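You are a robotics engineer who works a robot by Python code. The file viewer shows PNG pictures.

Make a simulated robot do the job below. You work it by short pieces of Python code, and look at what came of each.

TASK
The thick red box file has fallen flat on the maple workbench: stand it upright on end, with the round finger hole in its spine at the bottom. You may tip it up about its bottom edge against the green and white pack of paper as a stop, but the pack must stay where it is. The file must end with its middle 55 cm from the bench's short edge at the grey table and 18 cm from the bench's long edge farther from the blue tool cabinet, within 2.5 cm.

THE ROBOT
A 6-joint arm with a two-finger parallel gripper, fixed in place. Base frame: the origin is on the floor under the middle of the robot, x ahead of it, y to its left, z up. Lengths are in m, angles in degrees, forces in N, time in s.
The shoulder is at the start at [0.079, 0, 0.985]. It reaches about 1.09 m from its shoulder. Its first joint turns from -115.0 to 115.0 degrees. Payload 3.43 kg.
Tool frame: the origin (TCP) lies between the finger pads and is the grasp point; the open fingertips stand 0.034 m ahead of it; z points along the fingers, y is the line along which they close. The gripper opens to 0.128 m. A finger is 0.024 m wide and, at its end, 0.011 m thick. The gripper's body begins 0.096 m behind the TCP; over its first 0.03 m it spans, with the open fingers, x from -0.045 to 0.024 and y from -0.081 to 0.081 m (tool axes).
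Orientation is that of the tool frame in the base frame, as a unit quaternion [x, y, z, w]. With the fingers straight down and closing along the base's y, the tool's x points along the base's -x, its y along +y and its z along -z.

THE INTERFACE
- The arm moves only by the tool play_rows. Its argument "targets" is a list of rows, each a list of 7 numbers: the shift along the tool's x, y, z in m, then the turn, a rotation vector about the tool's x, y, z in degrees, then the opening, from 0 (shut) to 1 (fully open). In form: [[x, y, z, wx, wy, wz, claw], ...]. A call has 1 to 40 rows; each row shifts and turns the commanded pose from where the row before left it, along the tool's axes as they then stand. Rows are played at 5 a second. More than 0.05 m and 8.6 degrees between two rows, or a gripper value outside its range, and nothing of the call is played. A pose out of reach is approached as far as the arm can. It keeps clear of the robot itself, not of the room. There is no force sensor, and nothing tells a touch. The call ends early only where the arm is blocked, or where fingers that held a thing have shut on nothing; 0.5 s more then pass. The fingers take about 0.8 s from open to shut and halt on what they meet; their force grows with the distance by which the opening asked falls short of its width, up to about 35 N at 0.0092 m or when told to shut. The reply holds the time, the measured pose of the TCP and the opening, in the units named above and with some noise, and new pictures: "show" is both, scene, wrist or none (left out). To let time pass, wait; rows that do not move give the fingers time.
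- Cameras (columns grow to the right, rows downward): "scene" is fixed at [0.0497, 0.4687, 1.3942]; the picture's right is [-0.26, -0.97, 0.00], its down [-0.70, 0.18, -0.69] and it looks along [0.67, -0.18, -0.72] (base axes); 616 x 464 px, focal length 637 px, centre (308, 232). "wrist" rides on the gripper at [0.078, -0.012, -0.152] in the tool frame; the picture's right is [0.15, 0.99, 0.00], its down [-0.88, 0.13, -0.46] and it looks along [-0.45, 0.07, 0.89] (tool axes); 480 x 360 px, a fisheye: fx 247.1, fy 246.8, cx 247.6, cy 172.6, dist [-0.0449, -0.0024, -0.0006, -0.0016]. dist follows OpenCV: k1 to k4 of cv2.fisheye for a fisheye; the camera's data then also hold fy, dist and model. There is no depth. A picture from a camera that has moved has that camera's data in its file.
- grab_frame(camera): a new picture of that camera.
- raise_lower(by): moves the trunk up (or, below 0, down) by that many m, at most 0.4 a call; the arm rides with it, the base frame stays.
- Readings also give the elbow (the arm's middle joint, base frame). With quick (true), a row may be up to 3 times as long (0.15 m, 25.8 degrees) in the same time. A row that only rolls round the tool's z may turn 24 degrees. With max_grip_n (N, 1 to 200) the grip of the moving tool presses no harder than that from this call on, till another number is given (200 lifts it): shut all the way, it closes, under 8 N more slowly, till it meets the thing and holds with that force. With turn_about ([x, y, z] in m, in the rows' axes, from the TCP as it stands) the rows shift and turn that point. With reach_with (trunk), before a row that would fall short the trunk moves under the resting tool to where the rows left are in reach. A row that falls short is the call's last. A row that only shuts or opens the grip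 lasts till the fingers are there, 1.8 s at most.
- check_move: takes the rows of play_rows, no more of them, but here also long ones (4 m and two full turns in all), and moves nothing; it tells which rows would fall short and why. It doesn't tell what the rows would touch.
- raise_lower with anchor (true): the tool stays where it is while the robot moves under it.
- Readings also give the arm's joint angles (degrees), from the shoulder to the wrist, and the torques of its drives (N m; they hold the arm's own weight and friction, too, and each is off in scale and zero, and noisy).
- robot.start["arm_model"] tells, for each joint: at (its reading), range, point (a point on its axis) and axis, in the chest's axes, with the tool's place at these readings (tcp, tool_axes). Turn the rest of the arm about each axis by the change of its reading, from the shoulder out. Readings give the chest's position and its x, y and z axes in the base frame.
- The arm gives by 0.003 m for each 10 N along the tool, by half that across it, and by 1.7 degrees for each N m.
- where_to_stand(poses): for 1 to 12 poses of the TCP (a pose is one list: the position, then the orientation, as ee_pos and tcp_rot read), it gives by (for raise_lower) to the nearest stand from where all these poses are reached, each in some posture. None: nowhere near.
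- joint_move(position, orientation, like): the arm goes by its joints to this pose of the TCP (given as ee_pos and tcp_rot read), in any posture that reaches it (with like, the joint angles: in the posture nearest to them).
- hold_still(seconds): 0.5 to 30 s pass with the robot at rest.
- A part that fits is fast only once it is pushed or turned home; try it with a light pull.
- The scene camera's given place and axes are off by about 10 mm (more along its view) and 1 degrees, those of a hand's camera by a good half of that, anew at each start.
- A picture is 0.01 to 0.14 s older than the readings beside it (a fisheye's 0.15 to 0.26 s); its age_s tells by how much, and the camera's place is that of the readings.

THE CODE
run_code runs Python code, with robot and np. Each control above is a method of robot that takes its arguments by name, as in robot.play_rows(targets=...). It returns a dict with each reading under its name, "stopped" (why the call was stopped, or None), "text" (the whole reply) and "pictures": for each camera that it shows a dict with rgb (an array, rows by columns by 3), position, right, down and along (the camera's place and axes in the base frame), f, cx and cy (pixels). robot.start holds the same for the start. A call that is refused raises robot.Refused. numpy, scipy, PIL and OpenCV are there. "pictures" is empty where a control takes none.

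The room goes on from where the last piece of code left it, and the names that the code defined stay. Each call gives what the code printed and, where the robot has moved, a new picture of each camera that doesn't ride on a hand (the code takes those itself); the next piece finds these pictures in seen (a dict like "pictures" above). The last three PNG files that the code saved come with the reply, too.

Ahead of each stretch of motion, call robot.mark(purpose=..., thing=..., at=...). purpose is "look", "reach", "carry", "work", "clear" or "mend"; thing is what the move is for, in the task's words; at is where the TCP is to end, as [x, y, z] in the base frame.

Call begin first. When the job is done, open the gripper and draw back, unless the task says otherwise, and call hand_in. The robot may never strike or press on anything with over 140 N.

Request:
begin()

```text
The code runs in /workdir/runs/start0.
t: 0.0
ee_pos: [0.6061, 0.0292, 0.9599]
tcp_rot: [-0.001, 1.0, 0.0, -0.001]
finger_gap: 0.1282
joint angles: [-3.2, 14.1, 0.0, 105.3, 0.0, 60.5, 3.1]
joint torques: [-0.85, -19.37, -0.12, -11.09, 0.03, -0.06, 0.22]
elbow: [0.2219, 0.0083, 1.381]
trunk travel left (down, up): [-0.5, 0.29]
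chest position: [0.078, 0.0005, 0.984]
chest axes: [[1.0, 0.0, 0.0], [0.0, 1.0, 0.0], [0.0, 0.0, 1.0]]
at 0 s; pictures: scene
```

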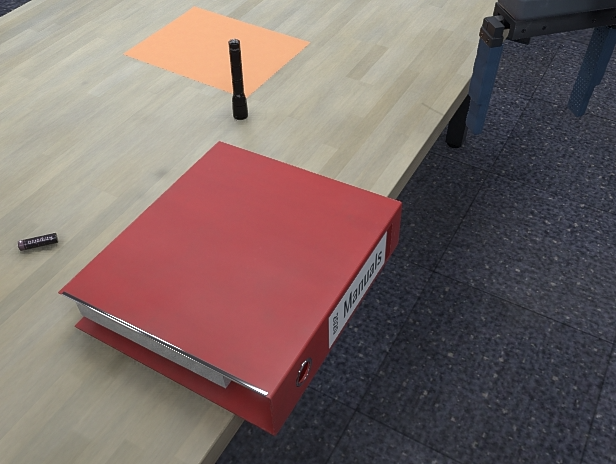

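```python
from PIL import Image
import json
print({k:v for k,v in robot.start.items() if k not in('pictures',)})
def save(p,name,s=2):
    im=Image.fromarray(p['rgb']); im=im.resize((im.width*s,im.height*s),Image.LANCZOS); im.save(name)
r=robot.grab_frame(camera='wrist'); w0=r['pictures']['wrist']; save(w0,'w0.png')
print({k:v for k,v in w0.items() if k!='rgb'})
r=robot.grab_frame(camera='scene'); s0=r['pictures']['scene']; save(s0,'s0.png')
print({k:v for k,v in s0.items() if k!='rgb'})
```

```text
{'stopped': None, 'text': 't: 0.0\nee_pos: [0.6061, 0.0292, 0.9599]\ntcp_rot: [-0.001, 1.0, 0.0, -0.001]\nfinger_gap: 0.1282\njoint angles: [-3.2, 14.1, 0.0, 105.3, 0.0, 60.5, 3.1]\njoint torques: [-0.85, -19.37, -0.12, -11.09, 0.03, -0.06, 0.22]\nelbow: [0.2219, 0.0083, 1.381]\ntrunk travel left (down, up): [-0.5, 0.29]\nchest position: [0.078, 0.0005, 0.984]\nchest axes: [[1.0, 0.0, 0.0], [0.0, 1.0, 0.0], [0.0, 0.0, 1.0]]', 't': 0.0, 'ee_pos': [0.6061, 0.0292, 0.9599], 'tcp_rot': [-0.001, 1.0, 0.0, -0.001], 'finger_gap': 0.1282, 'joint angles': [-3.2, 14.1, 0.0, 105.3, 0.0, 60.5, 3.1], 'joint torques': [-0.85, -19.37, -0.12, -11.09, 0.03, -0.06, 0.22], 'elbow': [0.2219, 0.0083, 1.381], 'trunk travel left (down, up)': [-0.5, 0.29], 'chest position': [0.078, 0.0005, 0.984], 'chest axes': [[1.0, 0.0, 0.0], [0.0, 1.0, 0.0], [0.0, 0.0, 1.0]], 'arm_model': {'at': [-3.16, 14.11, 0.0, 105.34, 0.02, 60.53, 3.12], 'range': [[-112.0, 112.0], [-18.0, 155.0], [0.0, 0.0], [2.0, 147.0], [-164.0, 164.0], [-115.0, 115.0], [-172.0, 172.0]], 'point': [[0.0, 0.0, -0.0999], [0.0, 0.0, 0.0001], [0.0306, 0.0017, 0.1223], [0.142, 0.0078, 0.3974], [0.279, 0.0154, 0.3671], [0.5273, 0.0291, 0.2267], [0.5273, 0.0291, 0.1567]], 'axis': [[0.0, 0.0, -1.0], [-0.0551, 0.9985, 0.0], [0.0, 0.0, 0.0], [-0.0551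, 0.9985, 0.0], [0.8694, 0.048, -0.4917], [-0.0549, 0.9985, 0.0003], [0.0003, 0.0003, -1.0]], 'slides': [False, False, False, False, False, False, False], 'tcp': [0.5273, 0.0291, -0.0243], 'tool_axes': [[-1.0, -0.0004, -0.0003], [-0.0004, 1.0, 0.0003], [0.0003, 0.0003, -1.0]]}}
{'position': array([0.528 , 0.018 , 1.1129]), 'right': array([-1.477e-01,  9.891e-01, -3.000e-04]), 'down': array([0.8801, 0.1316, 0.4562]), 'along': array([ 0.4513,  0.0672, -0.8898]), 'f': 247.1, 'cx': 247.6, 'cy': 172.6, 'fy': 246.8, 'dist': array([-0.0449, -0.0024, -0.0006, -0.0016]), 'model': 'fisheye', 'age_s': 0.182}
{'position': array([0.0497, 0.4687, 1.3942]), 'right': array([-0.2552, -0.9669,  0.    ]), 'down': array([-0.6958,  0.1836, -0.6944]), 'along': array([ 0.6714, -0.1772, -0.7196]), 'f': 637.4, 'cx': 308.0, 'cy': 232.0, 'age_s': 0.021}
at 0 s; pictures: w0.png, s0.png
```

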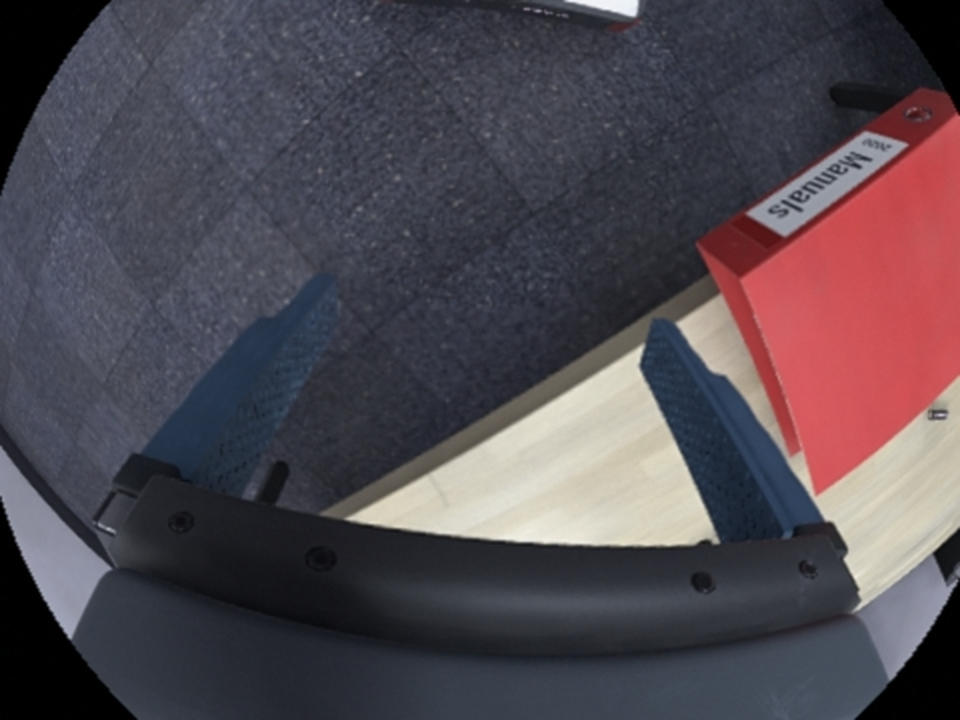

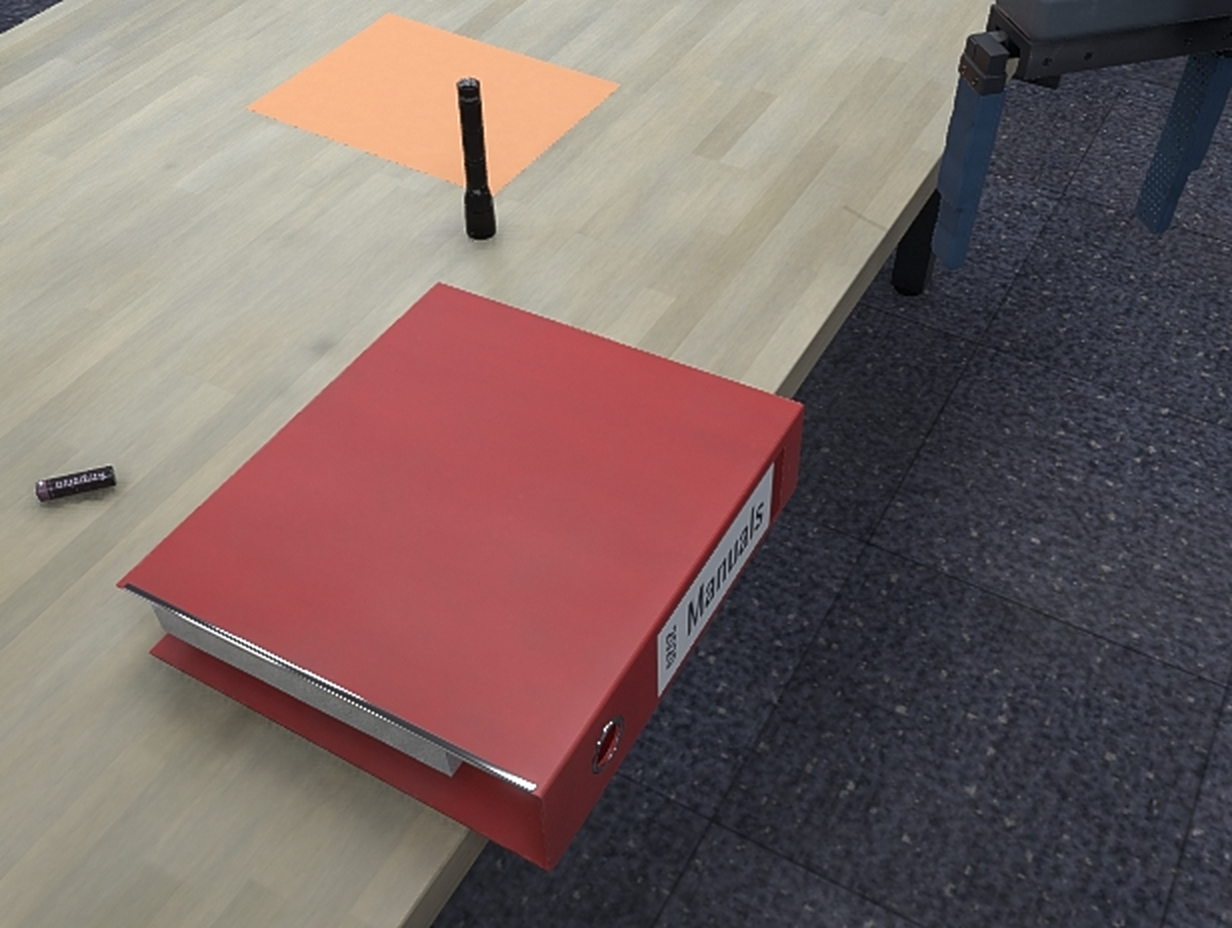

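```python
import cv2
from scipy.spatial.transform import Rotation as Rot
from scipy.optimize import least_squares
np.set_printoptions(precision=4,suppress=True)
def ray(p,u,v):
    if p.get('model')=='fisheye':
        x=(u-p['cx'])/p['f']; y=(v-p['cy'])/p['fy']; td=np.hypot(x,y); k=p['dist']; t=td
        for i in range(30):
            f=t*(1+k[0]*t**2+k[1]*t**4+k[2]*t**6+k[3]*t**8)-td
            t-=f/(1+3*k[0]*t**2+5*k[1]*t**4+7*k[2]*t**6+9*k[3]*t**8)
        d=np.array([np.sin(t)*x/td,np.sin(t)*y/td,np.cos(t)])
    else:
        d=np.array([(u-p['cx'])/p['f'],(v-p['cy'])/p['f'],1]);d/=np.linalg.norm(d)
    d=d[0]*np.array(p['right'])+d[1]*np.array(p['down'])+d[2]*np.array(p['along'])
    return np.array(p['position']),d/np.linalg.norm(d)
def proj(p,X):
    X=np.atleast_2d(X)-p['position']
    x=X@p['right'];y=X@p['down'];z=X@p['along']
    if p.get('model')=='fisheye':
        r=np.hypot(x,y);t=np.arctan2(r,z);k=p['dist'];td=t*(1+k[0]*t**2+k[1]*t**4+k[2]*t**6+k[3]*t**8)
        return np.stack([p['cx']+p['f']*td*x/r,p['cy']+p['fy']*td*y/r],1)
    return np.stack([p['cx']+p['f']*x/z,p['cy']+p['f']*y/z],1)
def tri(rs):
    A=np.zeros((3,3));b=np.zeros(3)
    for o,d in rs:
        M=np.eye(3)-np.outer(d,d);A+=M;b+=M@o
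    X=np.linalg.solve(A,b)
    return X,[np.linalg.norm(np.cross(X-o,d)) for o,d in rs]
def onz(p,u,v,z):
    o,d=ray(p,u,v);return o+d*(z-o[2])/d[2]
h=lambda a:((a[0]-.5)/2,(a[1]-.5)/2)
for n,a,b in [('top spine up',(803,404),(741,279)),('top open up',(439,283),(817,494)),('hole',(607,744),(918,114)),('topspine low',(796,490),(697,245)),('bot spine low',(550,869),(922,88)),('batt',(76,484),(938,414))]:
    print(n,tri([ray(s0,*h(a)),ray(w0,*h(b))]))
```

```text
top spine up (array([0.6002, 0.1973, 0.8258]), [np.float64(0.0014611807148428723), np.float64(0.0014611807148428827)])
top open up (array([0.8041, 0.4045, 0.8138]), [np.float64(0.0005076448440807289), np.float64(0.0005076448440804608)])
hole (array([0.4086, 0.3784, 0.7915]), [np.float64(0.0011078705018412553), np.float64(0.0011078705018410977)])
topspine low (array([0.5989, 0.1947, 0.7456]), [np.float64(0.00036308753647139037), np.float64(0.00036308753647148665)])
bot spine low (array([0.3633, 0.4214, 0.7563]), [np.float64(0.0014123418093083156), np.float64(0.001412341809308096)])
batt (array([0.7247, 0.6755, 0.7537]), [np.float64(0.0003651193865296104), np.float64(0.00036511938652963026)])
at 0 s; pictures: none, as the robot has not moved
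```

```python
for z in (0.82,0.825):
    C=[onz(s0,*h(a),z) for a in [(803,404),(439,283),(117,584),(541,796)]]
    print(np.array(C),[np.linalg.norm(C[i]-C[(i+1)%4]) for i in range(4)])
for n,a in [('low open bot',(150,653)),('low spine bot',(550,869)),('low spine top',(796,490)),('edge1',(401,927)),('edge2',(468,830)),('edge3',(778,390)),('edge4',(937,162)),('far1',(0,33)),('far2',(63,0)),('torch',(481,230)),('batt',(76,488)),('or1',(248,107)),('or2',(389,13)),('or3',(620,86)),('or4',(495,196))]:
    print(n,onz(s0,*h(a),0.745))
for n,a in [('e1',(345,517)),('e2',(500,425)),('e3',(640,343)),('e4',(718,297))]:
    print(n,onz(w0,*h(a),0.745))
for n,a in [('leg1',(280,466)),('leg2',(836,95)),('cab',(636,26)),('cab2',(385,2))]:
    print(n,onz(w0,*h(a),0.0))
print(onz(s0,*h((908,288)),0))
for a in [(0,430),(100,545),(955,545),(940,565)]: print(ray(w0,*h(a)),onz(w0,*h(a),0.745))
```

```text
[[0.6075 0.1949 0.82  ]
 [0.7953 0.4051 0.82  ]
 [0.5664 0.6289 0.82  ]
 [0.3722 0.4227 0.82  ]] [np.float64(0.2818262574855662), np.float64(0.32002254086494825), np.float64(0.2832868310010851), np.float64(0.3274749673463989)]
[[0.6027 0.1973 0.825 ]
 [0.7888 0.4057 0.825 ]
 [0.5619 0.6275 0.825 ]
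 [0.3694 0.4231 0.825 ]] [np.float64(0.279372180008332), np.float64(0.31723585903923457), np.float64(0.28082003518951165), np.float64(0.3246233915248525)]
low open bot [0.5723 0.6296 0.745 ]
low spine bot [0.3701 0.4214 0.745 ]
low spine top [0.5998 0.1946 0.745 ]
edge1 [0.3585 0.504  0.745 ]
edge2 [0.4042 0.4603 0.745 ]
edge3 [0.6996 0.1719 0.745 ]
edge4 [ 0.9534 -0.0741  0.745 ]
far1 [1.4301 0.7745 0.745 ]
far2 [1.4908 0.7132 0.745 ]
torch [0.9563 0.35   0.745 ]
batt [0.7294 0.678  0.745 ]
or1 [1.2127 0.5315 0.745 ]
or2 [1.3701 0.3732 0.745 ]
or3 [1.159  0.1724 0.745 ]
or4 [1.0034 0.3286 0.745 ]
e1 [ 0.9556 -0.0907  0.745 ]
e2 [0.7953 0.0619 0.745 ]
e3 [0.6936 0.1685 0.745 ]
e4 [0.6394 0.2287 0.745 ]
leg1 [ 1.632  -0.5273  0.    ]
leg2 [0.2194 0.8839 0.    ]
cab [0.2496 0.2937 0.    ]
cab2 [ 0.2797 -0.2678  0.    ]
[ 1.636  -0.4788  0.    ]
(array([0.528 , 0.018 , 1.1129]), array([ 0.4708, -0.8099, -0.3497])) [ 1.0233 -0.834   0.745 ]
(array([0.528 , 0.018 , 1.1129]), array([ 0.6929, -0.6239, -0.3615])) [ 1.2331 -0.6169  0.745 ]
(array([0.528 , 0.018 , 1.1129]), array([ 0.4034,  0.8768, -0.2619])) [1.0947 1.2496 0.745 ]
(array([0.528 , 0.018 , 1.1129]), array([ 0.4442,  0.8587, -0.2555])) [1.1676 1.2545 0.745 ]
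at 0 s; pictures: none, as the robot has not moved
```

```python
am=robot.start['arm_model']
chest0=np.array(robot.start['chest position'])
def fk(q,chest=chest0,all=False):
    R=np.eye(3);t=np.zeros(3);pts=[]
    for i in range(7):
        a=np.array(am['axis'][i]);p=np.array(am['point'][i])
        pts.append(R@p+t+chest)
        if np.linalg.norm(a)<.5: continue
        Ri=Rot.from_rotvec(a/np.linalg.norm(a)*np.radians(q[i]-am['at'][i])).as_matrix()
        t=t+R@(p-Ri@p);R=R@Ri
    P=R@np.array(am['tcp'])+t+chest;RR=R@np.array(am['tool_axes']).T
    return (P,RR,pts) if all else (P,RR)
idx=[0,1,3,4,5,6]
lo=np.array([am['range'][i][0] for i in idx]);hi=np.array([am['range'][i][1] for i in idx])
def ik(P,R,q0,chest=chest0):
    def f(x):
        q=np.zeros(7);q[idx]=x;p,r=fk(q,chest)
        return np.r_[(p-P),0.3*Rot.from_matrix(r@R.T).as_rotvec()]
    s=least_squares(f,np.clip(np.array(q0,float)[idx],lo+.01,hi-.01),bounds=(lo,hi),x_scale=50)
    q=np.zeros(7);q[idx]=s.x;return q,np.linalg.norm(s.fun)
ang=np.radians(-44.3)
U=np.array([np.cos(ang),np.sin(ang),0]);V=np.array([-np.sin(ang),np.cos(ang),0]);Z=np.array([0,0,1.])
B=np.stack([U,V,Z],1)
W=lambda u,v,z:B@np.array([u,v,z])
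uv=lambda X:np.array(X)@B
q0=robot.start['joint angles']
ub=-0.028;zb=0.745
def tip_pose(th,L=0.26,yaw=0,vg=0.57,sgn=1):
    # file frame: a along height, V, n normal
    t=np.radians(th);a=np.cos(t)*U+np.sin(t)*Z;n=-np.sin(t)*U+np.cos(t)*Z
    P=W(ub,vg,zb)+L*a+0.039*n
    y_=np.radians(yaw);z=np.cos(y_)*V-np.sin(y_)*a;y=-n*sgn;x=np.cross(y,z)
    return P,np.stack([x,y,z],1)
for dz in (0,0.15,-0.15):
  for sgn in (1,-1):
    for yaw in (0,25):
        print('dz',dz,'sgn',sgn,'yaw',yaw)
        ch=chest0+[0,0,dz]
        sols=[]
        for s5 in (-90,90):
            for s7 in(-120,0,120):
              for s6 in (-60,60):
                q,e=ik(*tip_pose(0,yaw=yaw,sgn=sgn),[-10,50,0,120,s5,s6,s7],ch)
                if e<1e-3 and not any(np.abs(q-s).max()<2 for s in sols): sols.append(q)
        for q in sols:
            out=[]
            for th in range(0,91,10):
                q,e=ik(*tip_pose(th,yaw=yaw,sgn=sgn),q,ch)
                if th in(0,50,90): out.append((q[idx].round().astype(int).tolist(),round(e,3)))
            print('   ',out)
```

```text
dz 0 sgn 1 yaw 0
    [([-12, 53, 138, -34, -99, -96], np.float64(0.0)), ([-33, 20, 147, -15, -78, -137], np.float64(0.046)), ([-64, 18, 147, 15, -78, -172], np.float64(0.078))]
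    [([-12, 53, 138, 146, 99, 84], np.float64(0.0)), ([-32, 20, 147, 164, 78, 44], np.float64(0.046)), ([-48, 8, 147, 164, 63, 7], np.float64(0.104))]
dz 0 sgn 1 yaw 25
    [([-1, 53, 127, -69, -90, -90], np.float64(0.0)), ([-23, 5, 147, -51, -51, -114], np.float64(0.0)), ([-56, -6, 145, -1, -24, -172], np.float64(0.059))]
    [([-1, 53, 127, 111, 90, 90], np.float64(0.0)), ([-23, 5, 147, 129, 51, 66], np.float64(0.0)), ([-53, -8, 144, 164, 18, 19], np.float64(0.072))]
dz 0 sgn -1 yaw 0
    [([-12, 53, 138, -34, -99, 84], np.float64(0.0)), ([-33, 20, 147, -15, -78, 43], np.float64(0.046)), ([-72, 12, 147, 29, -71, -10], np.float64(0.024))]
    [([-12, 53, 138, 146, 99, -96], np.float64(0.0)), ([-32, 20, 147, 164, 78, -136], np.float64(0.046)), ([-48, 8, 147, 164, 62, -172], np.float64(0.104))]
dz 0 sgn -1 yaw 25
    [([-1, 53, 127, -69, -90, 90], np.float64(0.0)), ([-23, 5, 147, -51, -51, 66], np.float64(0.0)), ([-69, -4, 144, 44, -31, -30], np.float64(0.0))]
    [([-1, 53, 127, 111, 90, -90], np.float64(0.0)), ([-23, 5, 147, 129, 51, -114], np.float64(0.0)), ([-53, -8, 144, 164, 18, -161], np.float64(0.072))]
dz 0.15 sgn 1 yaw 0
    [([-12, 76, 123, -35, -106, -101], np.float64(0.0)), ([-34, 48, 147, -12, -105, -143], np.float64(0.001)), ([-72, 43, 147, 27, -100, -172], np.float64(0.022))]
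    [([-12, 76, 123, 145, 106, 79], np.float64(0.0)), ([-32, 48, 147, 164, 104, 36], np.float64(0.009)), ([-46, 43, 147, 164, 101, -3], np.float64(0.099))]
dz 0.15 sgn 1 yaw 25
    [([-1, 75, 113, -70, -93, -97], np.float64(0.0)), ([-23, 32, 146, -40, -70, -136], np.float64(0.0)), ([-63, 23, 147, 11, -55, -172], np.float64(0.053))]
    [([-1, 75, 113, 110, 93, 83], np.float64(0.0)), ([-23, 32, 146, 140, 70, 44], np.float64(0.0)), ([-49, 17, 147, 164, 46, 12], np.float64(0.09))]
dz 0.15 sgn -1 yaw 0
    [([-12, 76, 123, -35, -106, 79], np.float64(0.0)), ([-34, 48, 147, -12, -105, 37], np.float64(0.001)), ([-71, 40, 147, 25, -97, 3], np.float64(0.0))]
    [([-12, 76, 123, 145, 106, -101], np.float64(0.0)), ([-32, 48, 147, 164, 104, -144], np.float64(0.009)), ([-47, 38, 147, 164, 93, -172], np.float64(0.112))]
dz 0.15 sgn -1 yaw 25
    [([-1, 75, 113, -70, -93, 83], np.float64(0.0)), ([-23, 32, 146, -40, -70, 44], np.float64(0.0)), ([-69, 21, 147, 27, -54, -6], np.float64(0.003))]
    [([-1, 75, 113, 110, 93, -97], np.float64(0.0)), ([-23, 32, 146, 140, 70, -136], np.float64(0.0)), ([-49, 17, 147, 164, 46, -167], np.float64(0.09))]
dz -0.15 sgn 1 yaw 0
    [([-12, 26, 146, -34, -83, -86], np.float64(0.0)), ([-34, -11, 147, -17, -46, -128], np.float64(0.015)), ([-54, -16, 145, -4, -39, -172], np.float64(0.072))]
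    [([-12, 26, 146, 146, 83, 94], np.float64(0.0)), ([-34, -11, 147, 163, 46, 52], np.float64(0.015)), ([-50, -17, 144, 164, 35, 13], np.float64(0.085))]
dz -0.15 sgn 1 yaw 25
    [([-1, 30, 134, -70, -84, -75], np.float64(0.0)), ([-23, -14, 138, -77, -38, -79], np.float64(0.0)), ([-69, -17, 132, -84, 21, -87], np.float64(0.0))]
    [([-1, 30, 134, 110, 84, 105], np.float64(0.0)), ([-23, -14, 138, 103, 38, 101], np.float64(0.0)), ([-69, -17, 132, 97, -21, 93], np.float64(0.0))]
dz -0.15 sgn -1 yaw 0
    [([-12, 26, 146, -34, -83, 94], np.float64(0.0)), ([-34, -11, 147, -17, -46, 52], np.float64(0.015)), ([-71, -12, 144, 35, -47, -25], np.float64(0.0))]
    [([-12, 26, 146, 146, 83, -86], np.float64(0.0)), ([-34, -11, 147, 163, 46, -128], np.float64(0.014)), ([-50, -17, 144, 164, 35, -167], np.float64(0.085))]
dz -0.15 sgn -1 yaw 25
    [([-1, 30, 134, -70, -84, 105], np.float64(0.0)), ([-23, -14, 138, -77, -38, 101], np.float64(0.0)), ([-69, -17, 132, -83, 21, 93], np.float64(0.0))]
    [([-1, 30, 134, 110, 84, -75], np.float64(0.0)), ([-23, -14, 138, 103, 38, -79], np.float64(0.0)), ([-69, -17, 132, 97, -21, -87], np.float64(0.0))]
at 0 s; pictures: none, as the robot has not moved
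```

```python
for dz in (0,0.1):
  for sgn in (-1,1):
    for yaw in (40,50,60,70,80):
        ch=chest0+[0,0,dz]
        q,e=ik(*tip_pose(0,L=.275,yaw=yaw,sgn=sgn,vg=0.578),[0,55,0,100,-90,-90,-90*sgn],ch)
        q2,e=ik(*tip_pose(0,L=.275,yaw=yaw,sgn=sgn,vg=0.578),[0,55,0,100,90,90,90*sgn],ch)
        for q in (q2,):
            out=[]
            for th in range(0,91,10):
                q,e=ik(*tip_pose(th,L=.275,yaw=yaw,sgn=sgn,vg=0.578),q,ch)
                if th in(0,30,60,90): out.append((q[idx].round().astype(int).tolist(),float(round(e,3))))
            print(dz,sgn,yaw,out)
def crop(p,box,name,s=6):
    im=Image.fromarray(p['rgb']).crop(box); im.resize((im.width*s,im.height*s),Image.BICUBIC).save(name)
crop(s0,(436,0,616,160),'c1.png');crop(s0,(40,270,330,450),'c2.png',4)
```

```text
0 -1 40 [([1, 55, 114, 93, 89, -80], 0.0), ([-6, 23, 130, 94, 67, -86], 0.0), ([-29, -3, 138, 95, 32, -84], 0.0), ([-66, -6, 134, -76, 16, 88], 0.0)]
0 -1 50 [([1, 57, 107, 84, 92, -75], 0.0), ([-6, 25, 123, 81, 69, -76], 0.0), ([-28, -1, 131, 71, 36, -62], 0.0), ([-64, -5, 128, -33, 22, 46], 0.0)]
0 -1 60 [([0, 59, 100, 75, 96, -70], 0.0), ([-7, 27, 116, 70, 73, -68], 0.0), ([-28, 2, 124, 54, 44, -47], 0.0), ([-63, -2, 121, -16, 33, 28], 0.0)]
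0 -1 70 [([-1, 62, 92, 68, 100, -66], 0.0), ([-8, 30, 109, 61, 78, -61], 0.0), ([-28, 6, 117, 43, 54, -37], 0.0), ([-61, 2, 113, -7, 45, 20], 0.0)]
0 -1 80 [([-3, 65, 84, 61, 106, -63], 0.0), ([-10, 34, 101, 53, 85, -56], 0.0), ([-29, 10, 109, 36, 64, -31], 0.0), ([-60, 7, 106, -3, 57, 16], 0.0)]
0 1 40 [([1, 55, 114, 93, 89, 100], 0.0), ([-6, 23, 130, 94, 67, 94], 0.0), ([-29, -3, 138, 95, 32, 96], 0.0), ([-66, -6, 134, 104, -16, 88], 0.0)]
0 1 50 [([1, 57, 107, 84, 92, 105], 0.0), ([-6, 25, 123, 81, 69, 104], 0.0), ([-28, -1, 131, 71, 36, 118], 0.0), ([-55, -6, 130, 14, 14, 172], 0.055)]
0 1 60 [([0, 60, 100, 75, 96, 110], 0.0), ([-7, 27, 116, 70, 73, 112], 0.0), ([-28, 2, 124, 54, 44, 133], 0.0), ([-54, -3, 124, 13, 28, 172], 0.061)]
0 1 70 [([-1, 62, 92, 68, 100, 114], 0.0), ([-8, 30, 109, 61, 78, 119], 0.0), ([-28, 6, 117, 43, 54, 143], 0.0), ([-53, 1, 117, 12, 41, 172], 0.066)]
0 1 80 [([-3, 65, 84, 61, 106, 117], 0.0), ([-10, 34, 101, 53, 85, 124], 0.0), ([-29, 10, 109, 36, 64, 149], 0.0), ([-52, 6, 109, 11, 54, 172], 0.072)]
0.1 -1 40 [([1, 69, 106, 93, 90, -85], 0.0), ([-6, 37, 128, 99, 68, -99], 0.0), ([-29, 9, 142, 119, 37, -113], 0.0), ([-56, 3, 139, 164, 8, -158], 0.058)]
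0.1 -1 50 [([1, 70, 99, 83, 91, -79], 0.0), ([-6, 37, 122, 86, 67, -89], 0.0), ([-28, 9, 136, 93, 34, -89], 0.0), ([-64, 4, 134, 104, -12, -90], 0.0)]
0.1 -1 60 [([0, 72, 92, 75, 94, -74], 0.0), ([-7, 39, 116, 74, 69, -79], 0.0), ([-28, 11, 130, 69, 37, -67], 0.0), ([-63, 6, 128, -26, 19, 40], 0.0)]
0.1 -1 70 [([-1, 74, 84, 67, 99, -70], 0.0), ([-8, 41, 109, 63, 73, -70], 0.0), ([-28, 14, 123, 52, 44, -51], 0.0), ([-61, 9, 121, -10, 31, 23], 0.0)]
0.1 -1 80 [([-3, 77, 75, 61, 104, -66], 0.0), ([-10, 44, 102, 54, 79, -64], 0.0), ([-29, 17, 115, 41, 53, -41], 0.0), ([-60, 13, 114, -4, 44, 17], 0.0)]
0.1 1 40 [([1, 69, 106, 93, 90, 95], 0.0), ([-6, 37, 128, 99, 68, 81], 0.0), ([-29, 9, 142, 119, 37, 67], 0.0), ([-56, 3, 139, 164, 8, 22], 0.058)]
0.1 1 50 [([1, 70, 99, 83, 91, 101], 0.0), ([-6, 37, 122, 86, 67, 91], 0.0), ([-28, 9, 136, 93, 34, 91], 0.0), ([-64, 4, 134, 104, -12, 90], 0.0)]
0.1 1 60 [([0, 72, 92, 75, 94, 106], 0.0), ([-7, 39, 116, 74, 69, 101], 0.0), ([-28, 11, 130, 69, 37, 113], 0.0), ([-56, 5, 130, 16, 13, 172], 0.049)]
0.1 1 70 [([-1, 74, 84, 67, 99, 110], 0.0), ([-8, 41, 109, 63, 73, 110], 0.0), ([-28, 14, 123, 52, 44, 129], 0.0), ([-54, 8, 124, 14, 27, 172], 0.056)]
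0.1 1 80 [([-3, 77, 75, 61, 104, 114], 0.0), ([-10, 44, 102, 54, 79, 116], 0.0), ([-29, 17, 115, 41, 53, 139], 0.0), ([-53, 12, 117, 13, 40, 172], 0.062)]
at 0 s; pictures: c1.png, c2.png
```

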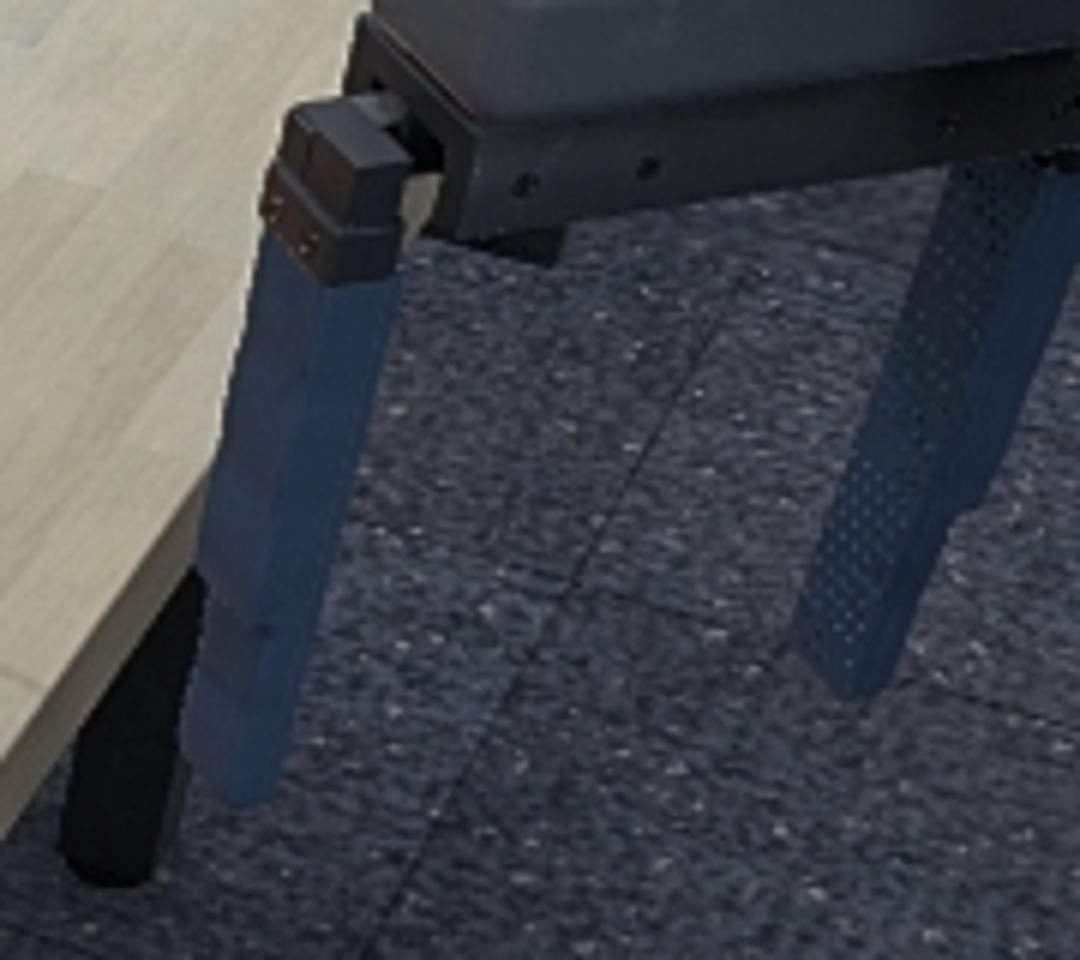

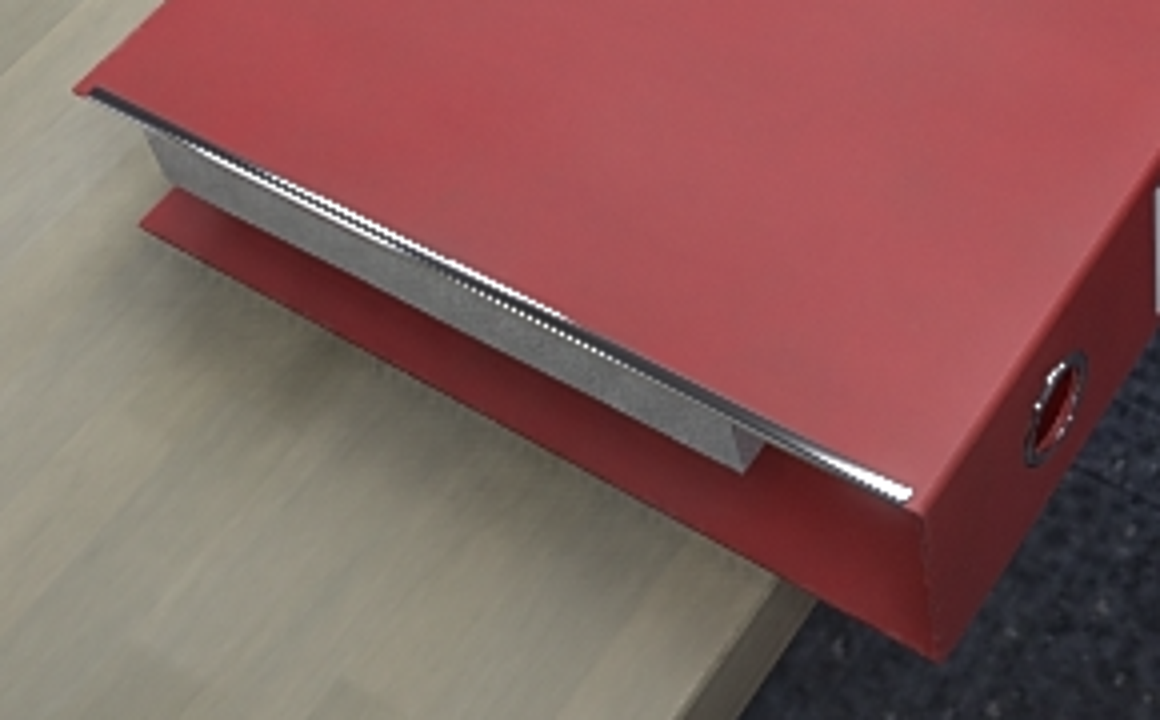

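```python
from scipy.spatial.transform import Slerp
cmdP=np.array([0.6058,0.0294,0.9598]);cmdR=np.diag([-1.,1,-1])
log=[]
def mkrows(poses,P,R):
    rows=[]
    for p,r,g in poses:
        rows.append([*(R.T@(p-P)),*np.degrees(Rot.from_matrix(R.T@r).as_rotvec()),g]);P,R=p,r
    return [[float(x) for x in r] for r in rows]
def rep(r):
    Rm=Rot.from_quat(r['tcp_rot']).as_matrix()
    print('t',r['t'],'stopped',r['stopped'],'uvz',uv(r['ee_pos']),'err',uv(np.array(r['ee_pos'])-cmdP),'roterr(tool)',np.degrees(Rot.from_matrix(cmdR.T@Rm).as_rotvec()),'gap',r['finger_gap'])
    print(' q',r['joint angles'],'tau',r['joint torques'],'chest',r['chest position'])
def play(poses,**k):
    global cmdP,cmdR
    rows=mkrows(poses,cmdP,cmdR)
    r=robot.play_rows(targets=rows,**k);cmdP,cmdR=poses[-1][0],poses[-1][1];log.append(r);rep(r);return r
def snap(c):
    r=robot.grab_frame(camera=c);return r['pictures'][c]
Pg,Rg=tip_pose(0,L=.27,yaw=68,sgn=-1,vg=0.576)
Ppre=Pg-0.125*Rg[:,2]
sl=Slerp([0,1],Rot.from_matrix([cmdR,Rg]))
print(np.degrees(Rot.from_matrix(cmdR.T@Rg).magnitude()),uv(Ppre),uv(cmdP))
N=20;path=[]
P0=cmdP.copy();P1=W(0.41,0.47,1.0);P2=Ppre-0.05*Rg[:,2]+0.02*Z
for i in range(1,N+1):
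    s=i/N
    p=(1-s)**3*P0+3*(1-s)**2*s*W(0.413,0.455,0.96)+3*(1-s)*s*s*W(0.41,0.49,0.93)+s**3*Ppre
    path.append((p,sl(min(1,i/16)).as_matrix(),1.0))
q=np.array(q0)
for p,r_,g in path:
    q,e=ik(p,r_,q);print(uv(p),q[idx].round(),round(e,4))
print(robot.check_move(targets=mkrows(path,cmdP,cmdR))['text'])
robot.mark(purpose='reach',thing='red box file',at=Pg.tolist())
r=play(path[:11])
w1=snap('wrist');s1=snap('scene');save(w1,'w1.png',3)
```

```text
92.4168053499201 [0.3579 0.5292 0.784 ] [0.413  0.4441 0.9598]
[0.413  0.4459 0.9596] [ -1.  15. 104.   6.  62.  -4.] 0.0
[0.4129 0.4481 0.9589] [  2.  16. 103.  12.  64. -10.] 0.0
[0.4127 0.4506 0.9576] [  4.  18. 102.  18.  66. -15.] 0.0
[0.4123 0.4534 0.9556] [  6.  19. 101.  23.  69. -21.] 0.0
[0.4117 0.4565 0.9529] [  8.  22. 100.  27.  72. -25.] 0.0
[0.411  0.4599 0.9495] [  9.  24.  99.  32.  75. -30.] 0.0
[0.4099 0.4636 0.9452] [ 11.  26.  98.  36.  78. -34.] 0.0
[0.4086 0.4675 0.9401] [ 12.  29.  97.  39.  82. -37.] 0.0
[0.407  0.4716 0.9339] [ 12.  32.  96.  42.  85. -40.] 0.0
[0.405  0.476  0.9267] [ 13.  35.  94.  45.  89. -43.] 0.0
[0.4026 0.4806 0.9184] [ 13.  39.  93.  48.  92. -46.] 0.0
[0.3998 0.4854 0.909 ] [ 14.  42.  92.  51.  96. -49.] 0.0
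[0.3965 0.4904 0.8983] [ 13.  46.  90.  54.  99. -51.] 0.0
[0.3928 0.4956 0.8864] [ 13.  50.  89.  56. 103. -54.] 0.0
[0.3885 0.5009 0.8731] [ 13.  54.  87.  58. 107. -56.] 0.0
[0.3836 0.5063 0.8584] [ 12.  58.  85.  60. 110. -58.] 0.0
[0.3782 0.5119 0.8422] [ 11.  60.  84.  61. 110. -59.] 0.0
[0.3721 0.5176 0.8244] [ 10.  62.  84.  61. 109. -60.] 0.0
[0.3654 0.5233 0.805 ] [ 10.  64.  83.  61. 108. -61.] 0.0
[0.3579 0.5292 0.784 ] [  9.  66.  82.  62. 107. -62.] 0.0
every row is in reach
t 2.6 stopped None uvz [0.4031 0.4804 0.9203] err [ 0.0005 -0.0002  0.0019] roterr(tool) [-0.2041  0.2666 -0.0153] gap 0.1282
 q [13.5, 38.7, 0.0, 93.3, 48.2, 92.4, -46.3] tau [-0.09, -29.13, -0.21, -9.65, 0.77, 0.89, 0.21] chest [0.0781, 0.0005, 0.9839]
at 3 s; pictures: scene, w1.png
```

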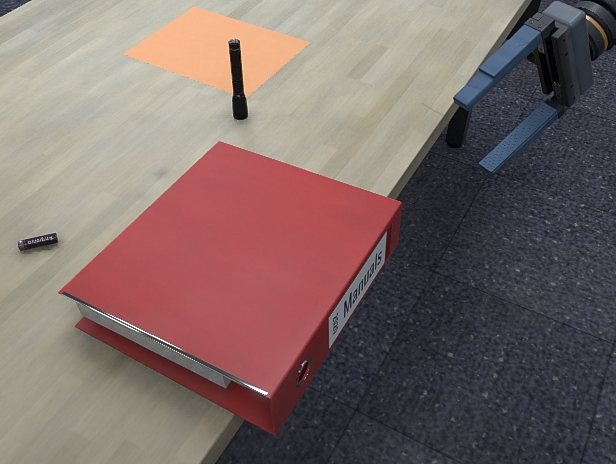

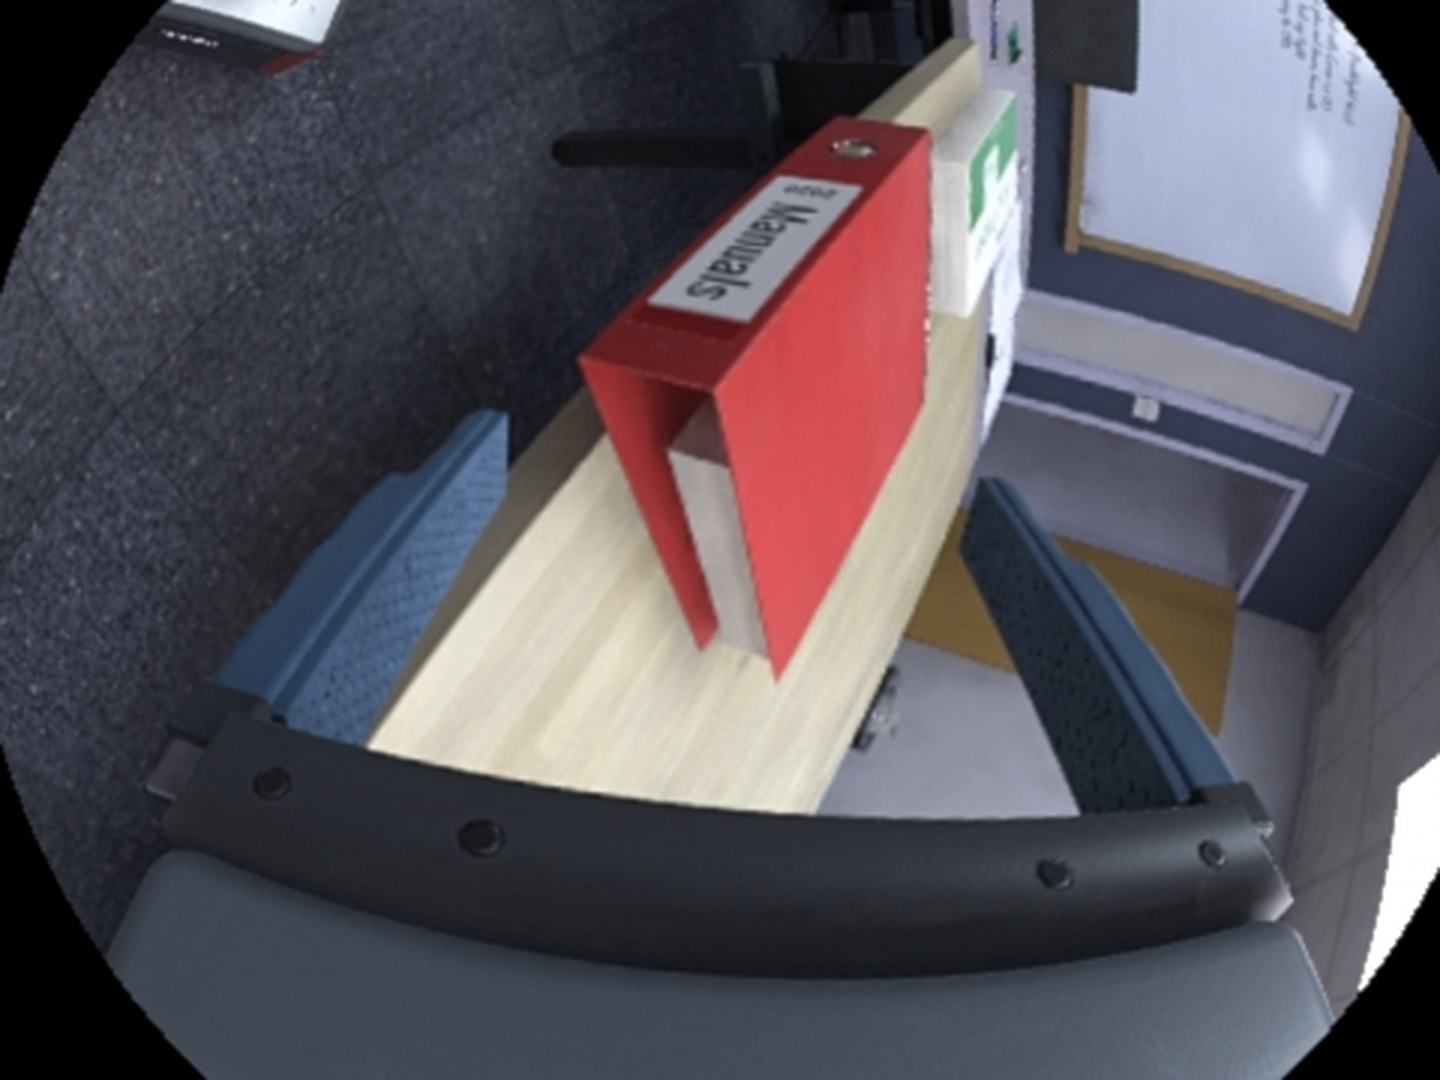

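```python
def avg(c,n=6):
    ps=[snap(c) for i in range(n)];p=dict(ps[0])
    p['rgb']=np.mean([x['rgb'].astype(float) for x in ps],0).round().astype(np.uint8)
    for k in('position','right','down','along'): p[k]=np.mean([x[k] for x in ps],0)
    return p
w1=avg('wrist',4)
def rect(p,along,f,name,size=(1400,900),up=Z):
    a=np.array(along,float);a/=np.linalg.norm(a);r=np.cross(a,up);r/=np.linalg.norm(r);d=np.cross(a,r)
    xs,ys=np.meshgrid(np.arange(size[0]),np.arange(size[1]))
    D=a+((xs-size[0]/2)/f)[...,None]*r+((ys-size[1]/2)/f)[...,None]*d
    m=proj(p,D.reshape(-1,3)+p['position']).reshape(size[1],size[0],2).astype(np.float32)
    im=cv2.remap(p['rgb'],m[...,0],m[...,1],cv2.INTER_CUBIC);Image.fromarray(im).save(name)
    return dict(rgb=im,position=p['position'],right=r,down=d,along=a,f=f,cx=size[0]/2,cy=size[1]/2)
v1=rect(w1,W(-1,0.6,-0.25),1300,'v1.png')
h3=lambda a:((a[0]-1)/3,(a[1]-1)/3)
print(uv(w1['position']))
for n,a,z in [('corner',(977,44),.745),('short',(978,400),.745),('short2',(966,490),.745),('far',(818,812),.745),('edge',(606,436),.745),('edge',(369,747),.745),('pack',(968,315),.795),('pack',(966,160),.795),('pack',(1015,93),.795),('packlow',(935,150),.745),('f',(716,390),.822),('f',(580,358),.745),('f',(777,683),.822),('f',(702,652),.745),('f',(930,130),.822),('f',(838,116),.745),('f',(924,405),.822)]:
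    print(n,a,uv(onz(w1,*h3(a),z)))
```

```text
[0.4898 0.349  0.9854]
corner (977, 44) [-0.737   0.6542  0.745 ]
short (978, 400) [-0.8412  1.5532  0.745 ]
short2 (966, 490) [-0.7974  1.8368  0.745 ]
far (818, 812) [0.1674 1.6993 0.745 ]
edge (606, 436) [0.28   0.6206 0.745 ]
edge (369, 747) [0.4928 0.6137 0.745 ]
pack (968, 315) [-0.4233  1.0076  0.795 ]
pack (966, 160) [-0.3913  0.7337  0.795 ]
pack (1015, 93) [-0.8291  0.767   0.795 ]
packlow (935, 150) [-0.4249  0.7397  0.745 ]
f (716, 390) [0.2724 0.5742 0.822 ]
f (580, 358) [0.2771 0.5657 0.745 ]
f (777, 683) [0.284  0.8606 0.822 ]
f (702, 652) [0.2738 0.8799 0.745 ]
f (930, 130) [-0.1172  0.5886  0.822 ]
f (838, 116) [-0.0954  0.5745  0.745 ]
f (924, 405) [-0.0854  0.8949  0.822 ]
at 3 s; pictures: v1.png
```

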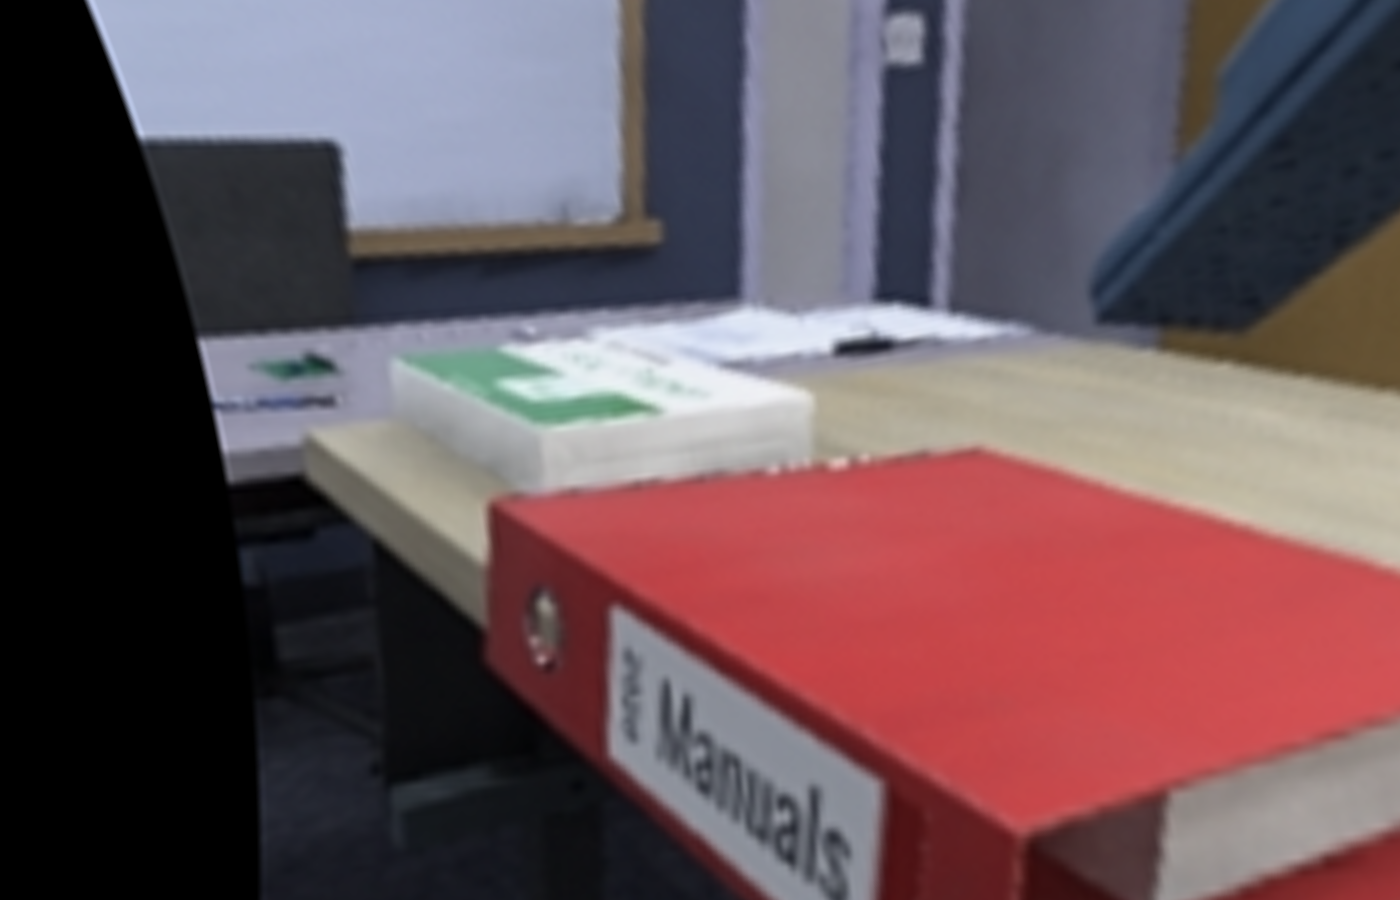

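```python
s1=avg('scene',4)
def corr(p,c):
    q=dict(p);M=np.stack([p['right'],p['down'],p['along']],1);u_,_,vt=np.linalg.svd(M);M=u_@vt
    M2=M@Rot.from_rotvec(np.radians(c[3:])).as_matrix()
    q['position']=p['position']+M@c[:3];q['right'],q['down'],q['along']=M2.T;return q
names=['zb','ve','be','ub','vs','fy','H','D','T','us','vf']
x0=np.r_[np.zeros(12),0.745,0.608,0,-0.028,0.563,0,0.32,0.283,0.077,-0.6,1.52]
def model(x):
    m=dict(zip(names,x[12:]))
    Rb=Rot.from_euler('z',m['be'],degrees=True).as_matrix();Rf=Rot.from_euler('z',m['fy'],degrees=True).as_matrix()
    m['bp']=lambda u,v:W(0,m['ve'],m['zb'])+Rb@W(u,v-m['ve'],0)
    m['fp']=lambda a,d,t:W(m['ub'],m['vs'],m['zb'])+Rf@W(a*m['H'],d*m['D'],t*m['T'])
    return m
pics={'s0':s0,'s1':s1,'w0':w0,'w1':w1}
def cam(x,n): return corr(pics[n],x[:6] if n[0]=='s' else x[6:12])
def back(vp,p,a):
    o,d=ray(vp,*a);return tuple(proj(p,o+d)[0])
pts=[('s0',(1,0,1),h((803,404))),('s0',(1,1,1),h((439,283))),('s0',(0,1,1),h((117,584))),('s0',(0,0,1),h((541,796))),('s0',(0,0,0),h((550,870))),('s0',(0,1,0),h((150,653))),('s0',(1,0,0),h((796,490))),
('w0',(1,0,1),h((741,279))),('w0',(1,1,1),h((817,495))),('w0',(1,0,0),h((696,245))),('w0',(0,0,0),h((922,88))),
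('w1',(1,0,1),h3((716,390))),('w1',(1,0,0),h3((579,358))),('w1',(1,1,1),h3((777,684))),('w1',(1,1,0),h3((701,653))),('w1',(0,0,1),back(v1,w1,(492,498))),('w1',(0,0,0),back(v1,w1,(485,660))),('w1',(0,1,1),back(v1,w1,(980,447)))]
lines=[('s0','near',h(a)) for a in [(401,927),(468,830),(778,390),(937,162)]]+[('s0','far',h(a)) for a in [(0,33),(63,0)]]+[('w0','near',h(a)) for a in [(345,517),(500,425),(640,343),(718,297)]]+[('w1','near',h3(a)) for a in [(606,436),(369,747)]]+[('w1','near',back(v1,w1,(308,434))),('w1','short',back(v1,w1,(308,434))),('w1','short',back(v1,w1,(800,377))),('w1','short',back(v1,w1,(950,357))),('w1','far',back(v1,w1,(1200,357))),('w1','far',h3((818,812)))]
def pose(r): return np.array(r['ee_pos']),Rot.from_quat(r['tcp_rot']).as_matrix()
tp={'s0':pose(robot.start),'w0':pose(robot.start),'s1':pose(log[0]),'w1':pose(log[0])}
def seg(m,l):
    if l=='near': return m['bp'](m['us'],m['ve']),m['bp'](1.2,m['ve'])
    if l=='far': return m['bp'](m['us'],m['vf']),m['bp'](1.2,m['vf'])
    if l=='short': return m['bp'](m['us'],m['ve']),m['bp'](m['us'],m['vf'])
    return m['fp'](*l[0]),m['fp'](*l[1])
tips=[]
def res(x):
    m=model(x);C={n:cam(x,n) for n in pics};r=[]
    for n,k,a in pts: r+=list((proj(C[n],m['fp'](*k))[0]-a)/0.7)
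    for n,k,a in tips: r+=list((proj(C[n],tp[n][0]+tp[n][1]@k)[0]-a)/1.5)
    for n,l,a in lines:
        A,Bb=seg(m,l);o,d=ray(C[n],*a);nn=np.cross(A-o,Bb-o);nn/=np.linalg.norm(nn);r.append(nn@d*C[n]['f']/0.7)
    r+=list(x[:3]/[.01,.01,.015])+list(x[3:6]/1)+list(x[6:9]/.006)+list(x[9:12]/.6)
    return np.array(r)
def solve(x0):
    s=least_squares(res,x0,x_scale='jac');sd=np.sqrt(np.diag(np.linalg.inv(s.jac.T@s.jac)))
    print('scene',s.x[:6],'wrist',s.x[6:12]);print({n:(round(float(a),4),round(float(b),4)) for n,a,b in zip(names,s.x[12:],sd[12:])});print(np.round(s.fun,1));return s.x
X=solve(x0)
def overlay(x,n,box,s,name,extra=[]):
    c=cam(x,n);m=model(x);im=Image.fromarray(c['rgb']).crop(box);im=np.array(im.resize((im.width*s,im.height*s),Image.BICUBIC))
    P=[tp[n][0]+tp[n][1]@np.array([a,b,.034]) for a in(-.012,.012) for b in(-.075,-.064,.064,.075)]+[m['fp'](a,b,d) for a in(0,1) for b in(0,1) for d in (0,1)]+list(extra)
    for p in proj(c,np.array(P)):
        cv2.circle(im,tuple(int(round(t)) for t in ((p-box[:2]+.5)*s-.5)),3,(0,255,0),-1)
    Image.fromarray(im).save(name)
overlay(X,'s1',(370,60,570,260),5,'o1.png');overlay(X,'w1',(120,20,400,250),4,'o2.png');overlay(X,'s0',(436,0,616,160),5,'o3.png')
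```

```text
scene [ 0.0114  0.0056 -0.0013  1.0444  0.1334  0.9395] wrist [-0.0068  0.0053 -0.0046 -0.3473 -0.8158 -0.5503]
{'zb': (0.7539, 0.004), 've': (0.6046, 0.0055), 'be': (-0.5388, 0.1799), 'ub': (-0.0206, 0.0064), 'vs': (0.5542, 0.0051), 'fy': (-0.4414, 0.1867), 'H': (0.3254, 0.0052), 'D': (0.2873, 0.0049), 'T': (0.0744, 0.0014), 'us': (-0.578, 0.0204), 'vf': (1.5799, 0.0216)}
[ 0.   2.3  0.9 -1.9 -0.6 -1.9  0.7  0.1 -0.6 -1.   0.6  4.2 -2.1 -2.6
 -3.3 -2.5  0.8  2.4  2.  -0.4  0.6  3.3 -1.9 -1.8  1.   0.5  4.1  1.1
 -0.7 -0.3 -2.6 -2.  -1.9  1.3  2.3 -0.4  0.2 -0.5 -0.4 -1.2  0.1  0.1
 -1.9  2.6  1.4 -1.1 -0.2  1.1 -0.9  1.6 -0.4 -1.7 -0.9 -0.4  1.1  0.6
 -0.1  1.   0.1  0.9 -1.1  0.9 -0.8 -0.6 -1.4 -0.9]
at 3 s; pictures: o1.png, o2.png, o3.png
```

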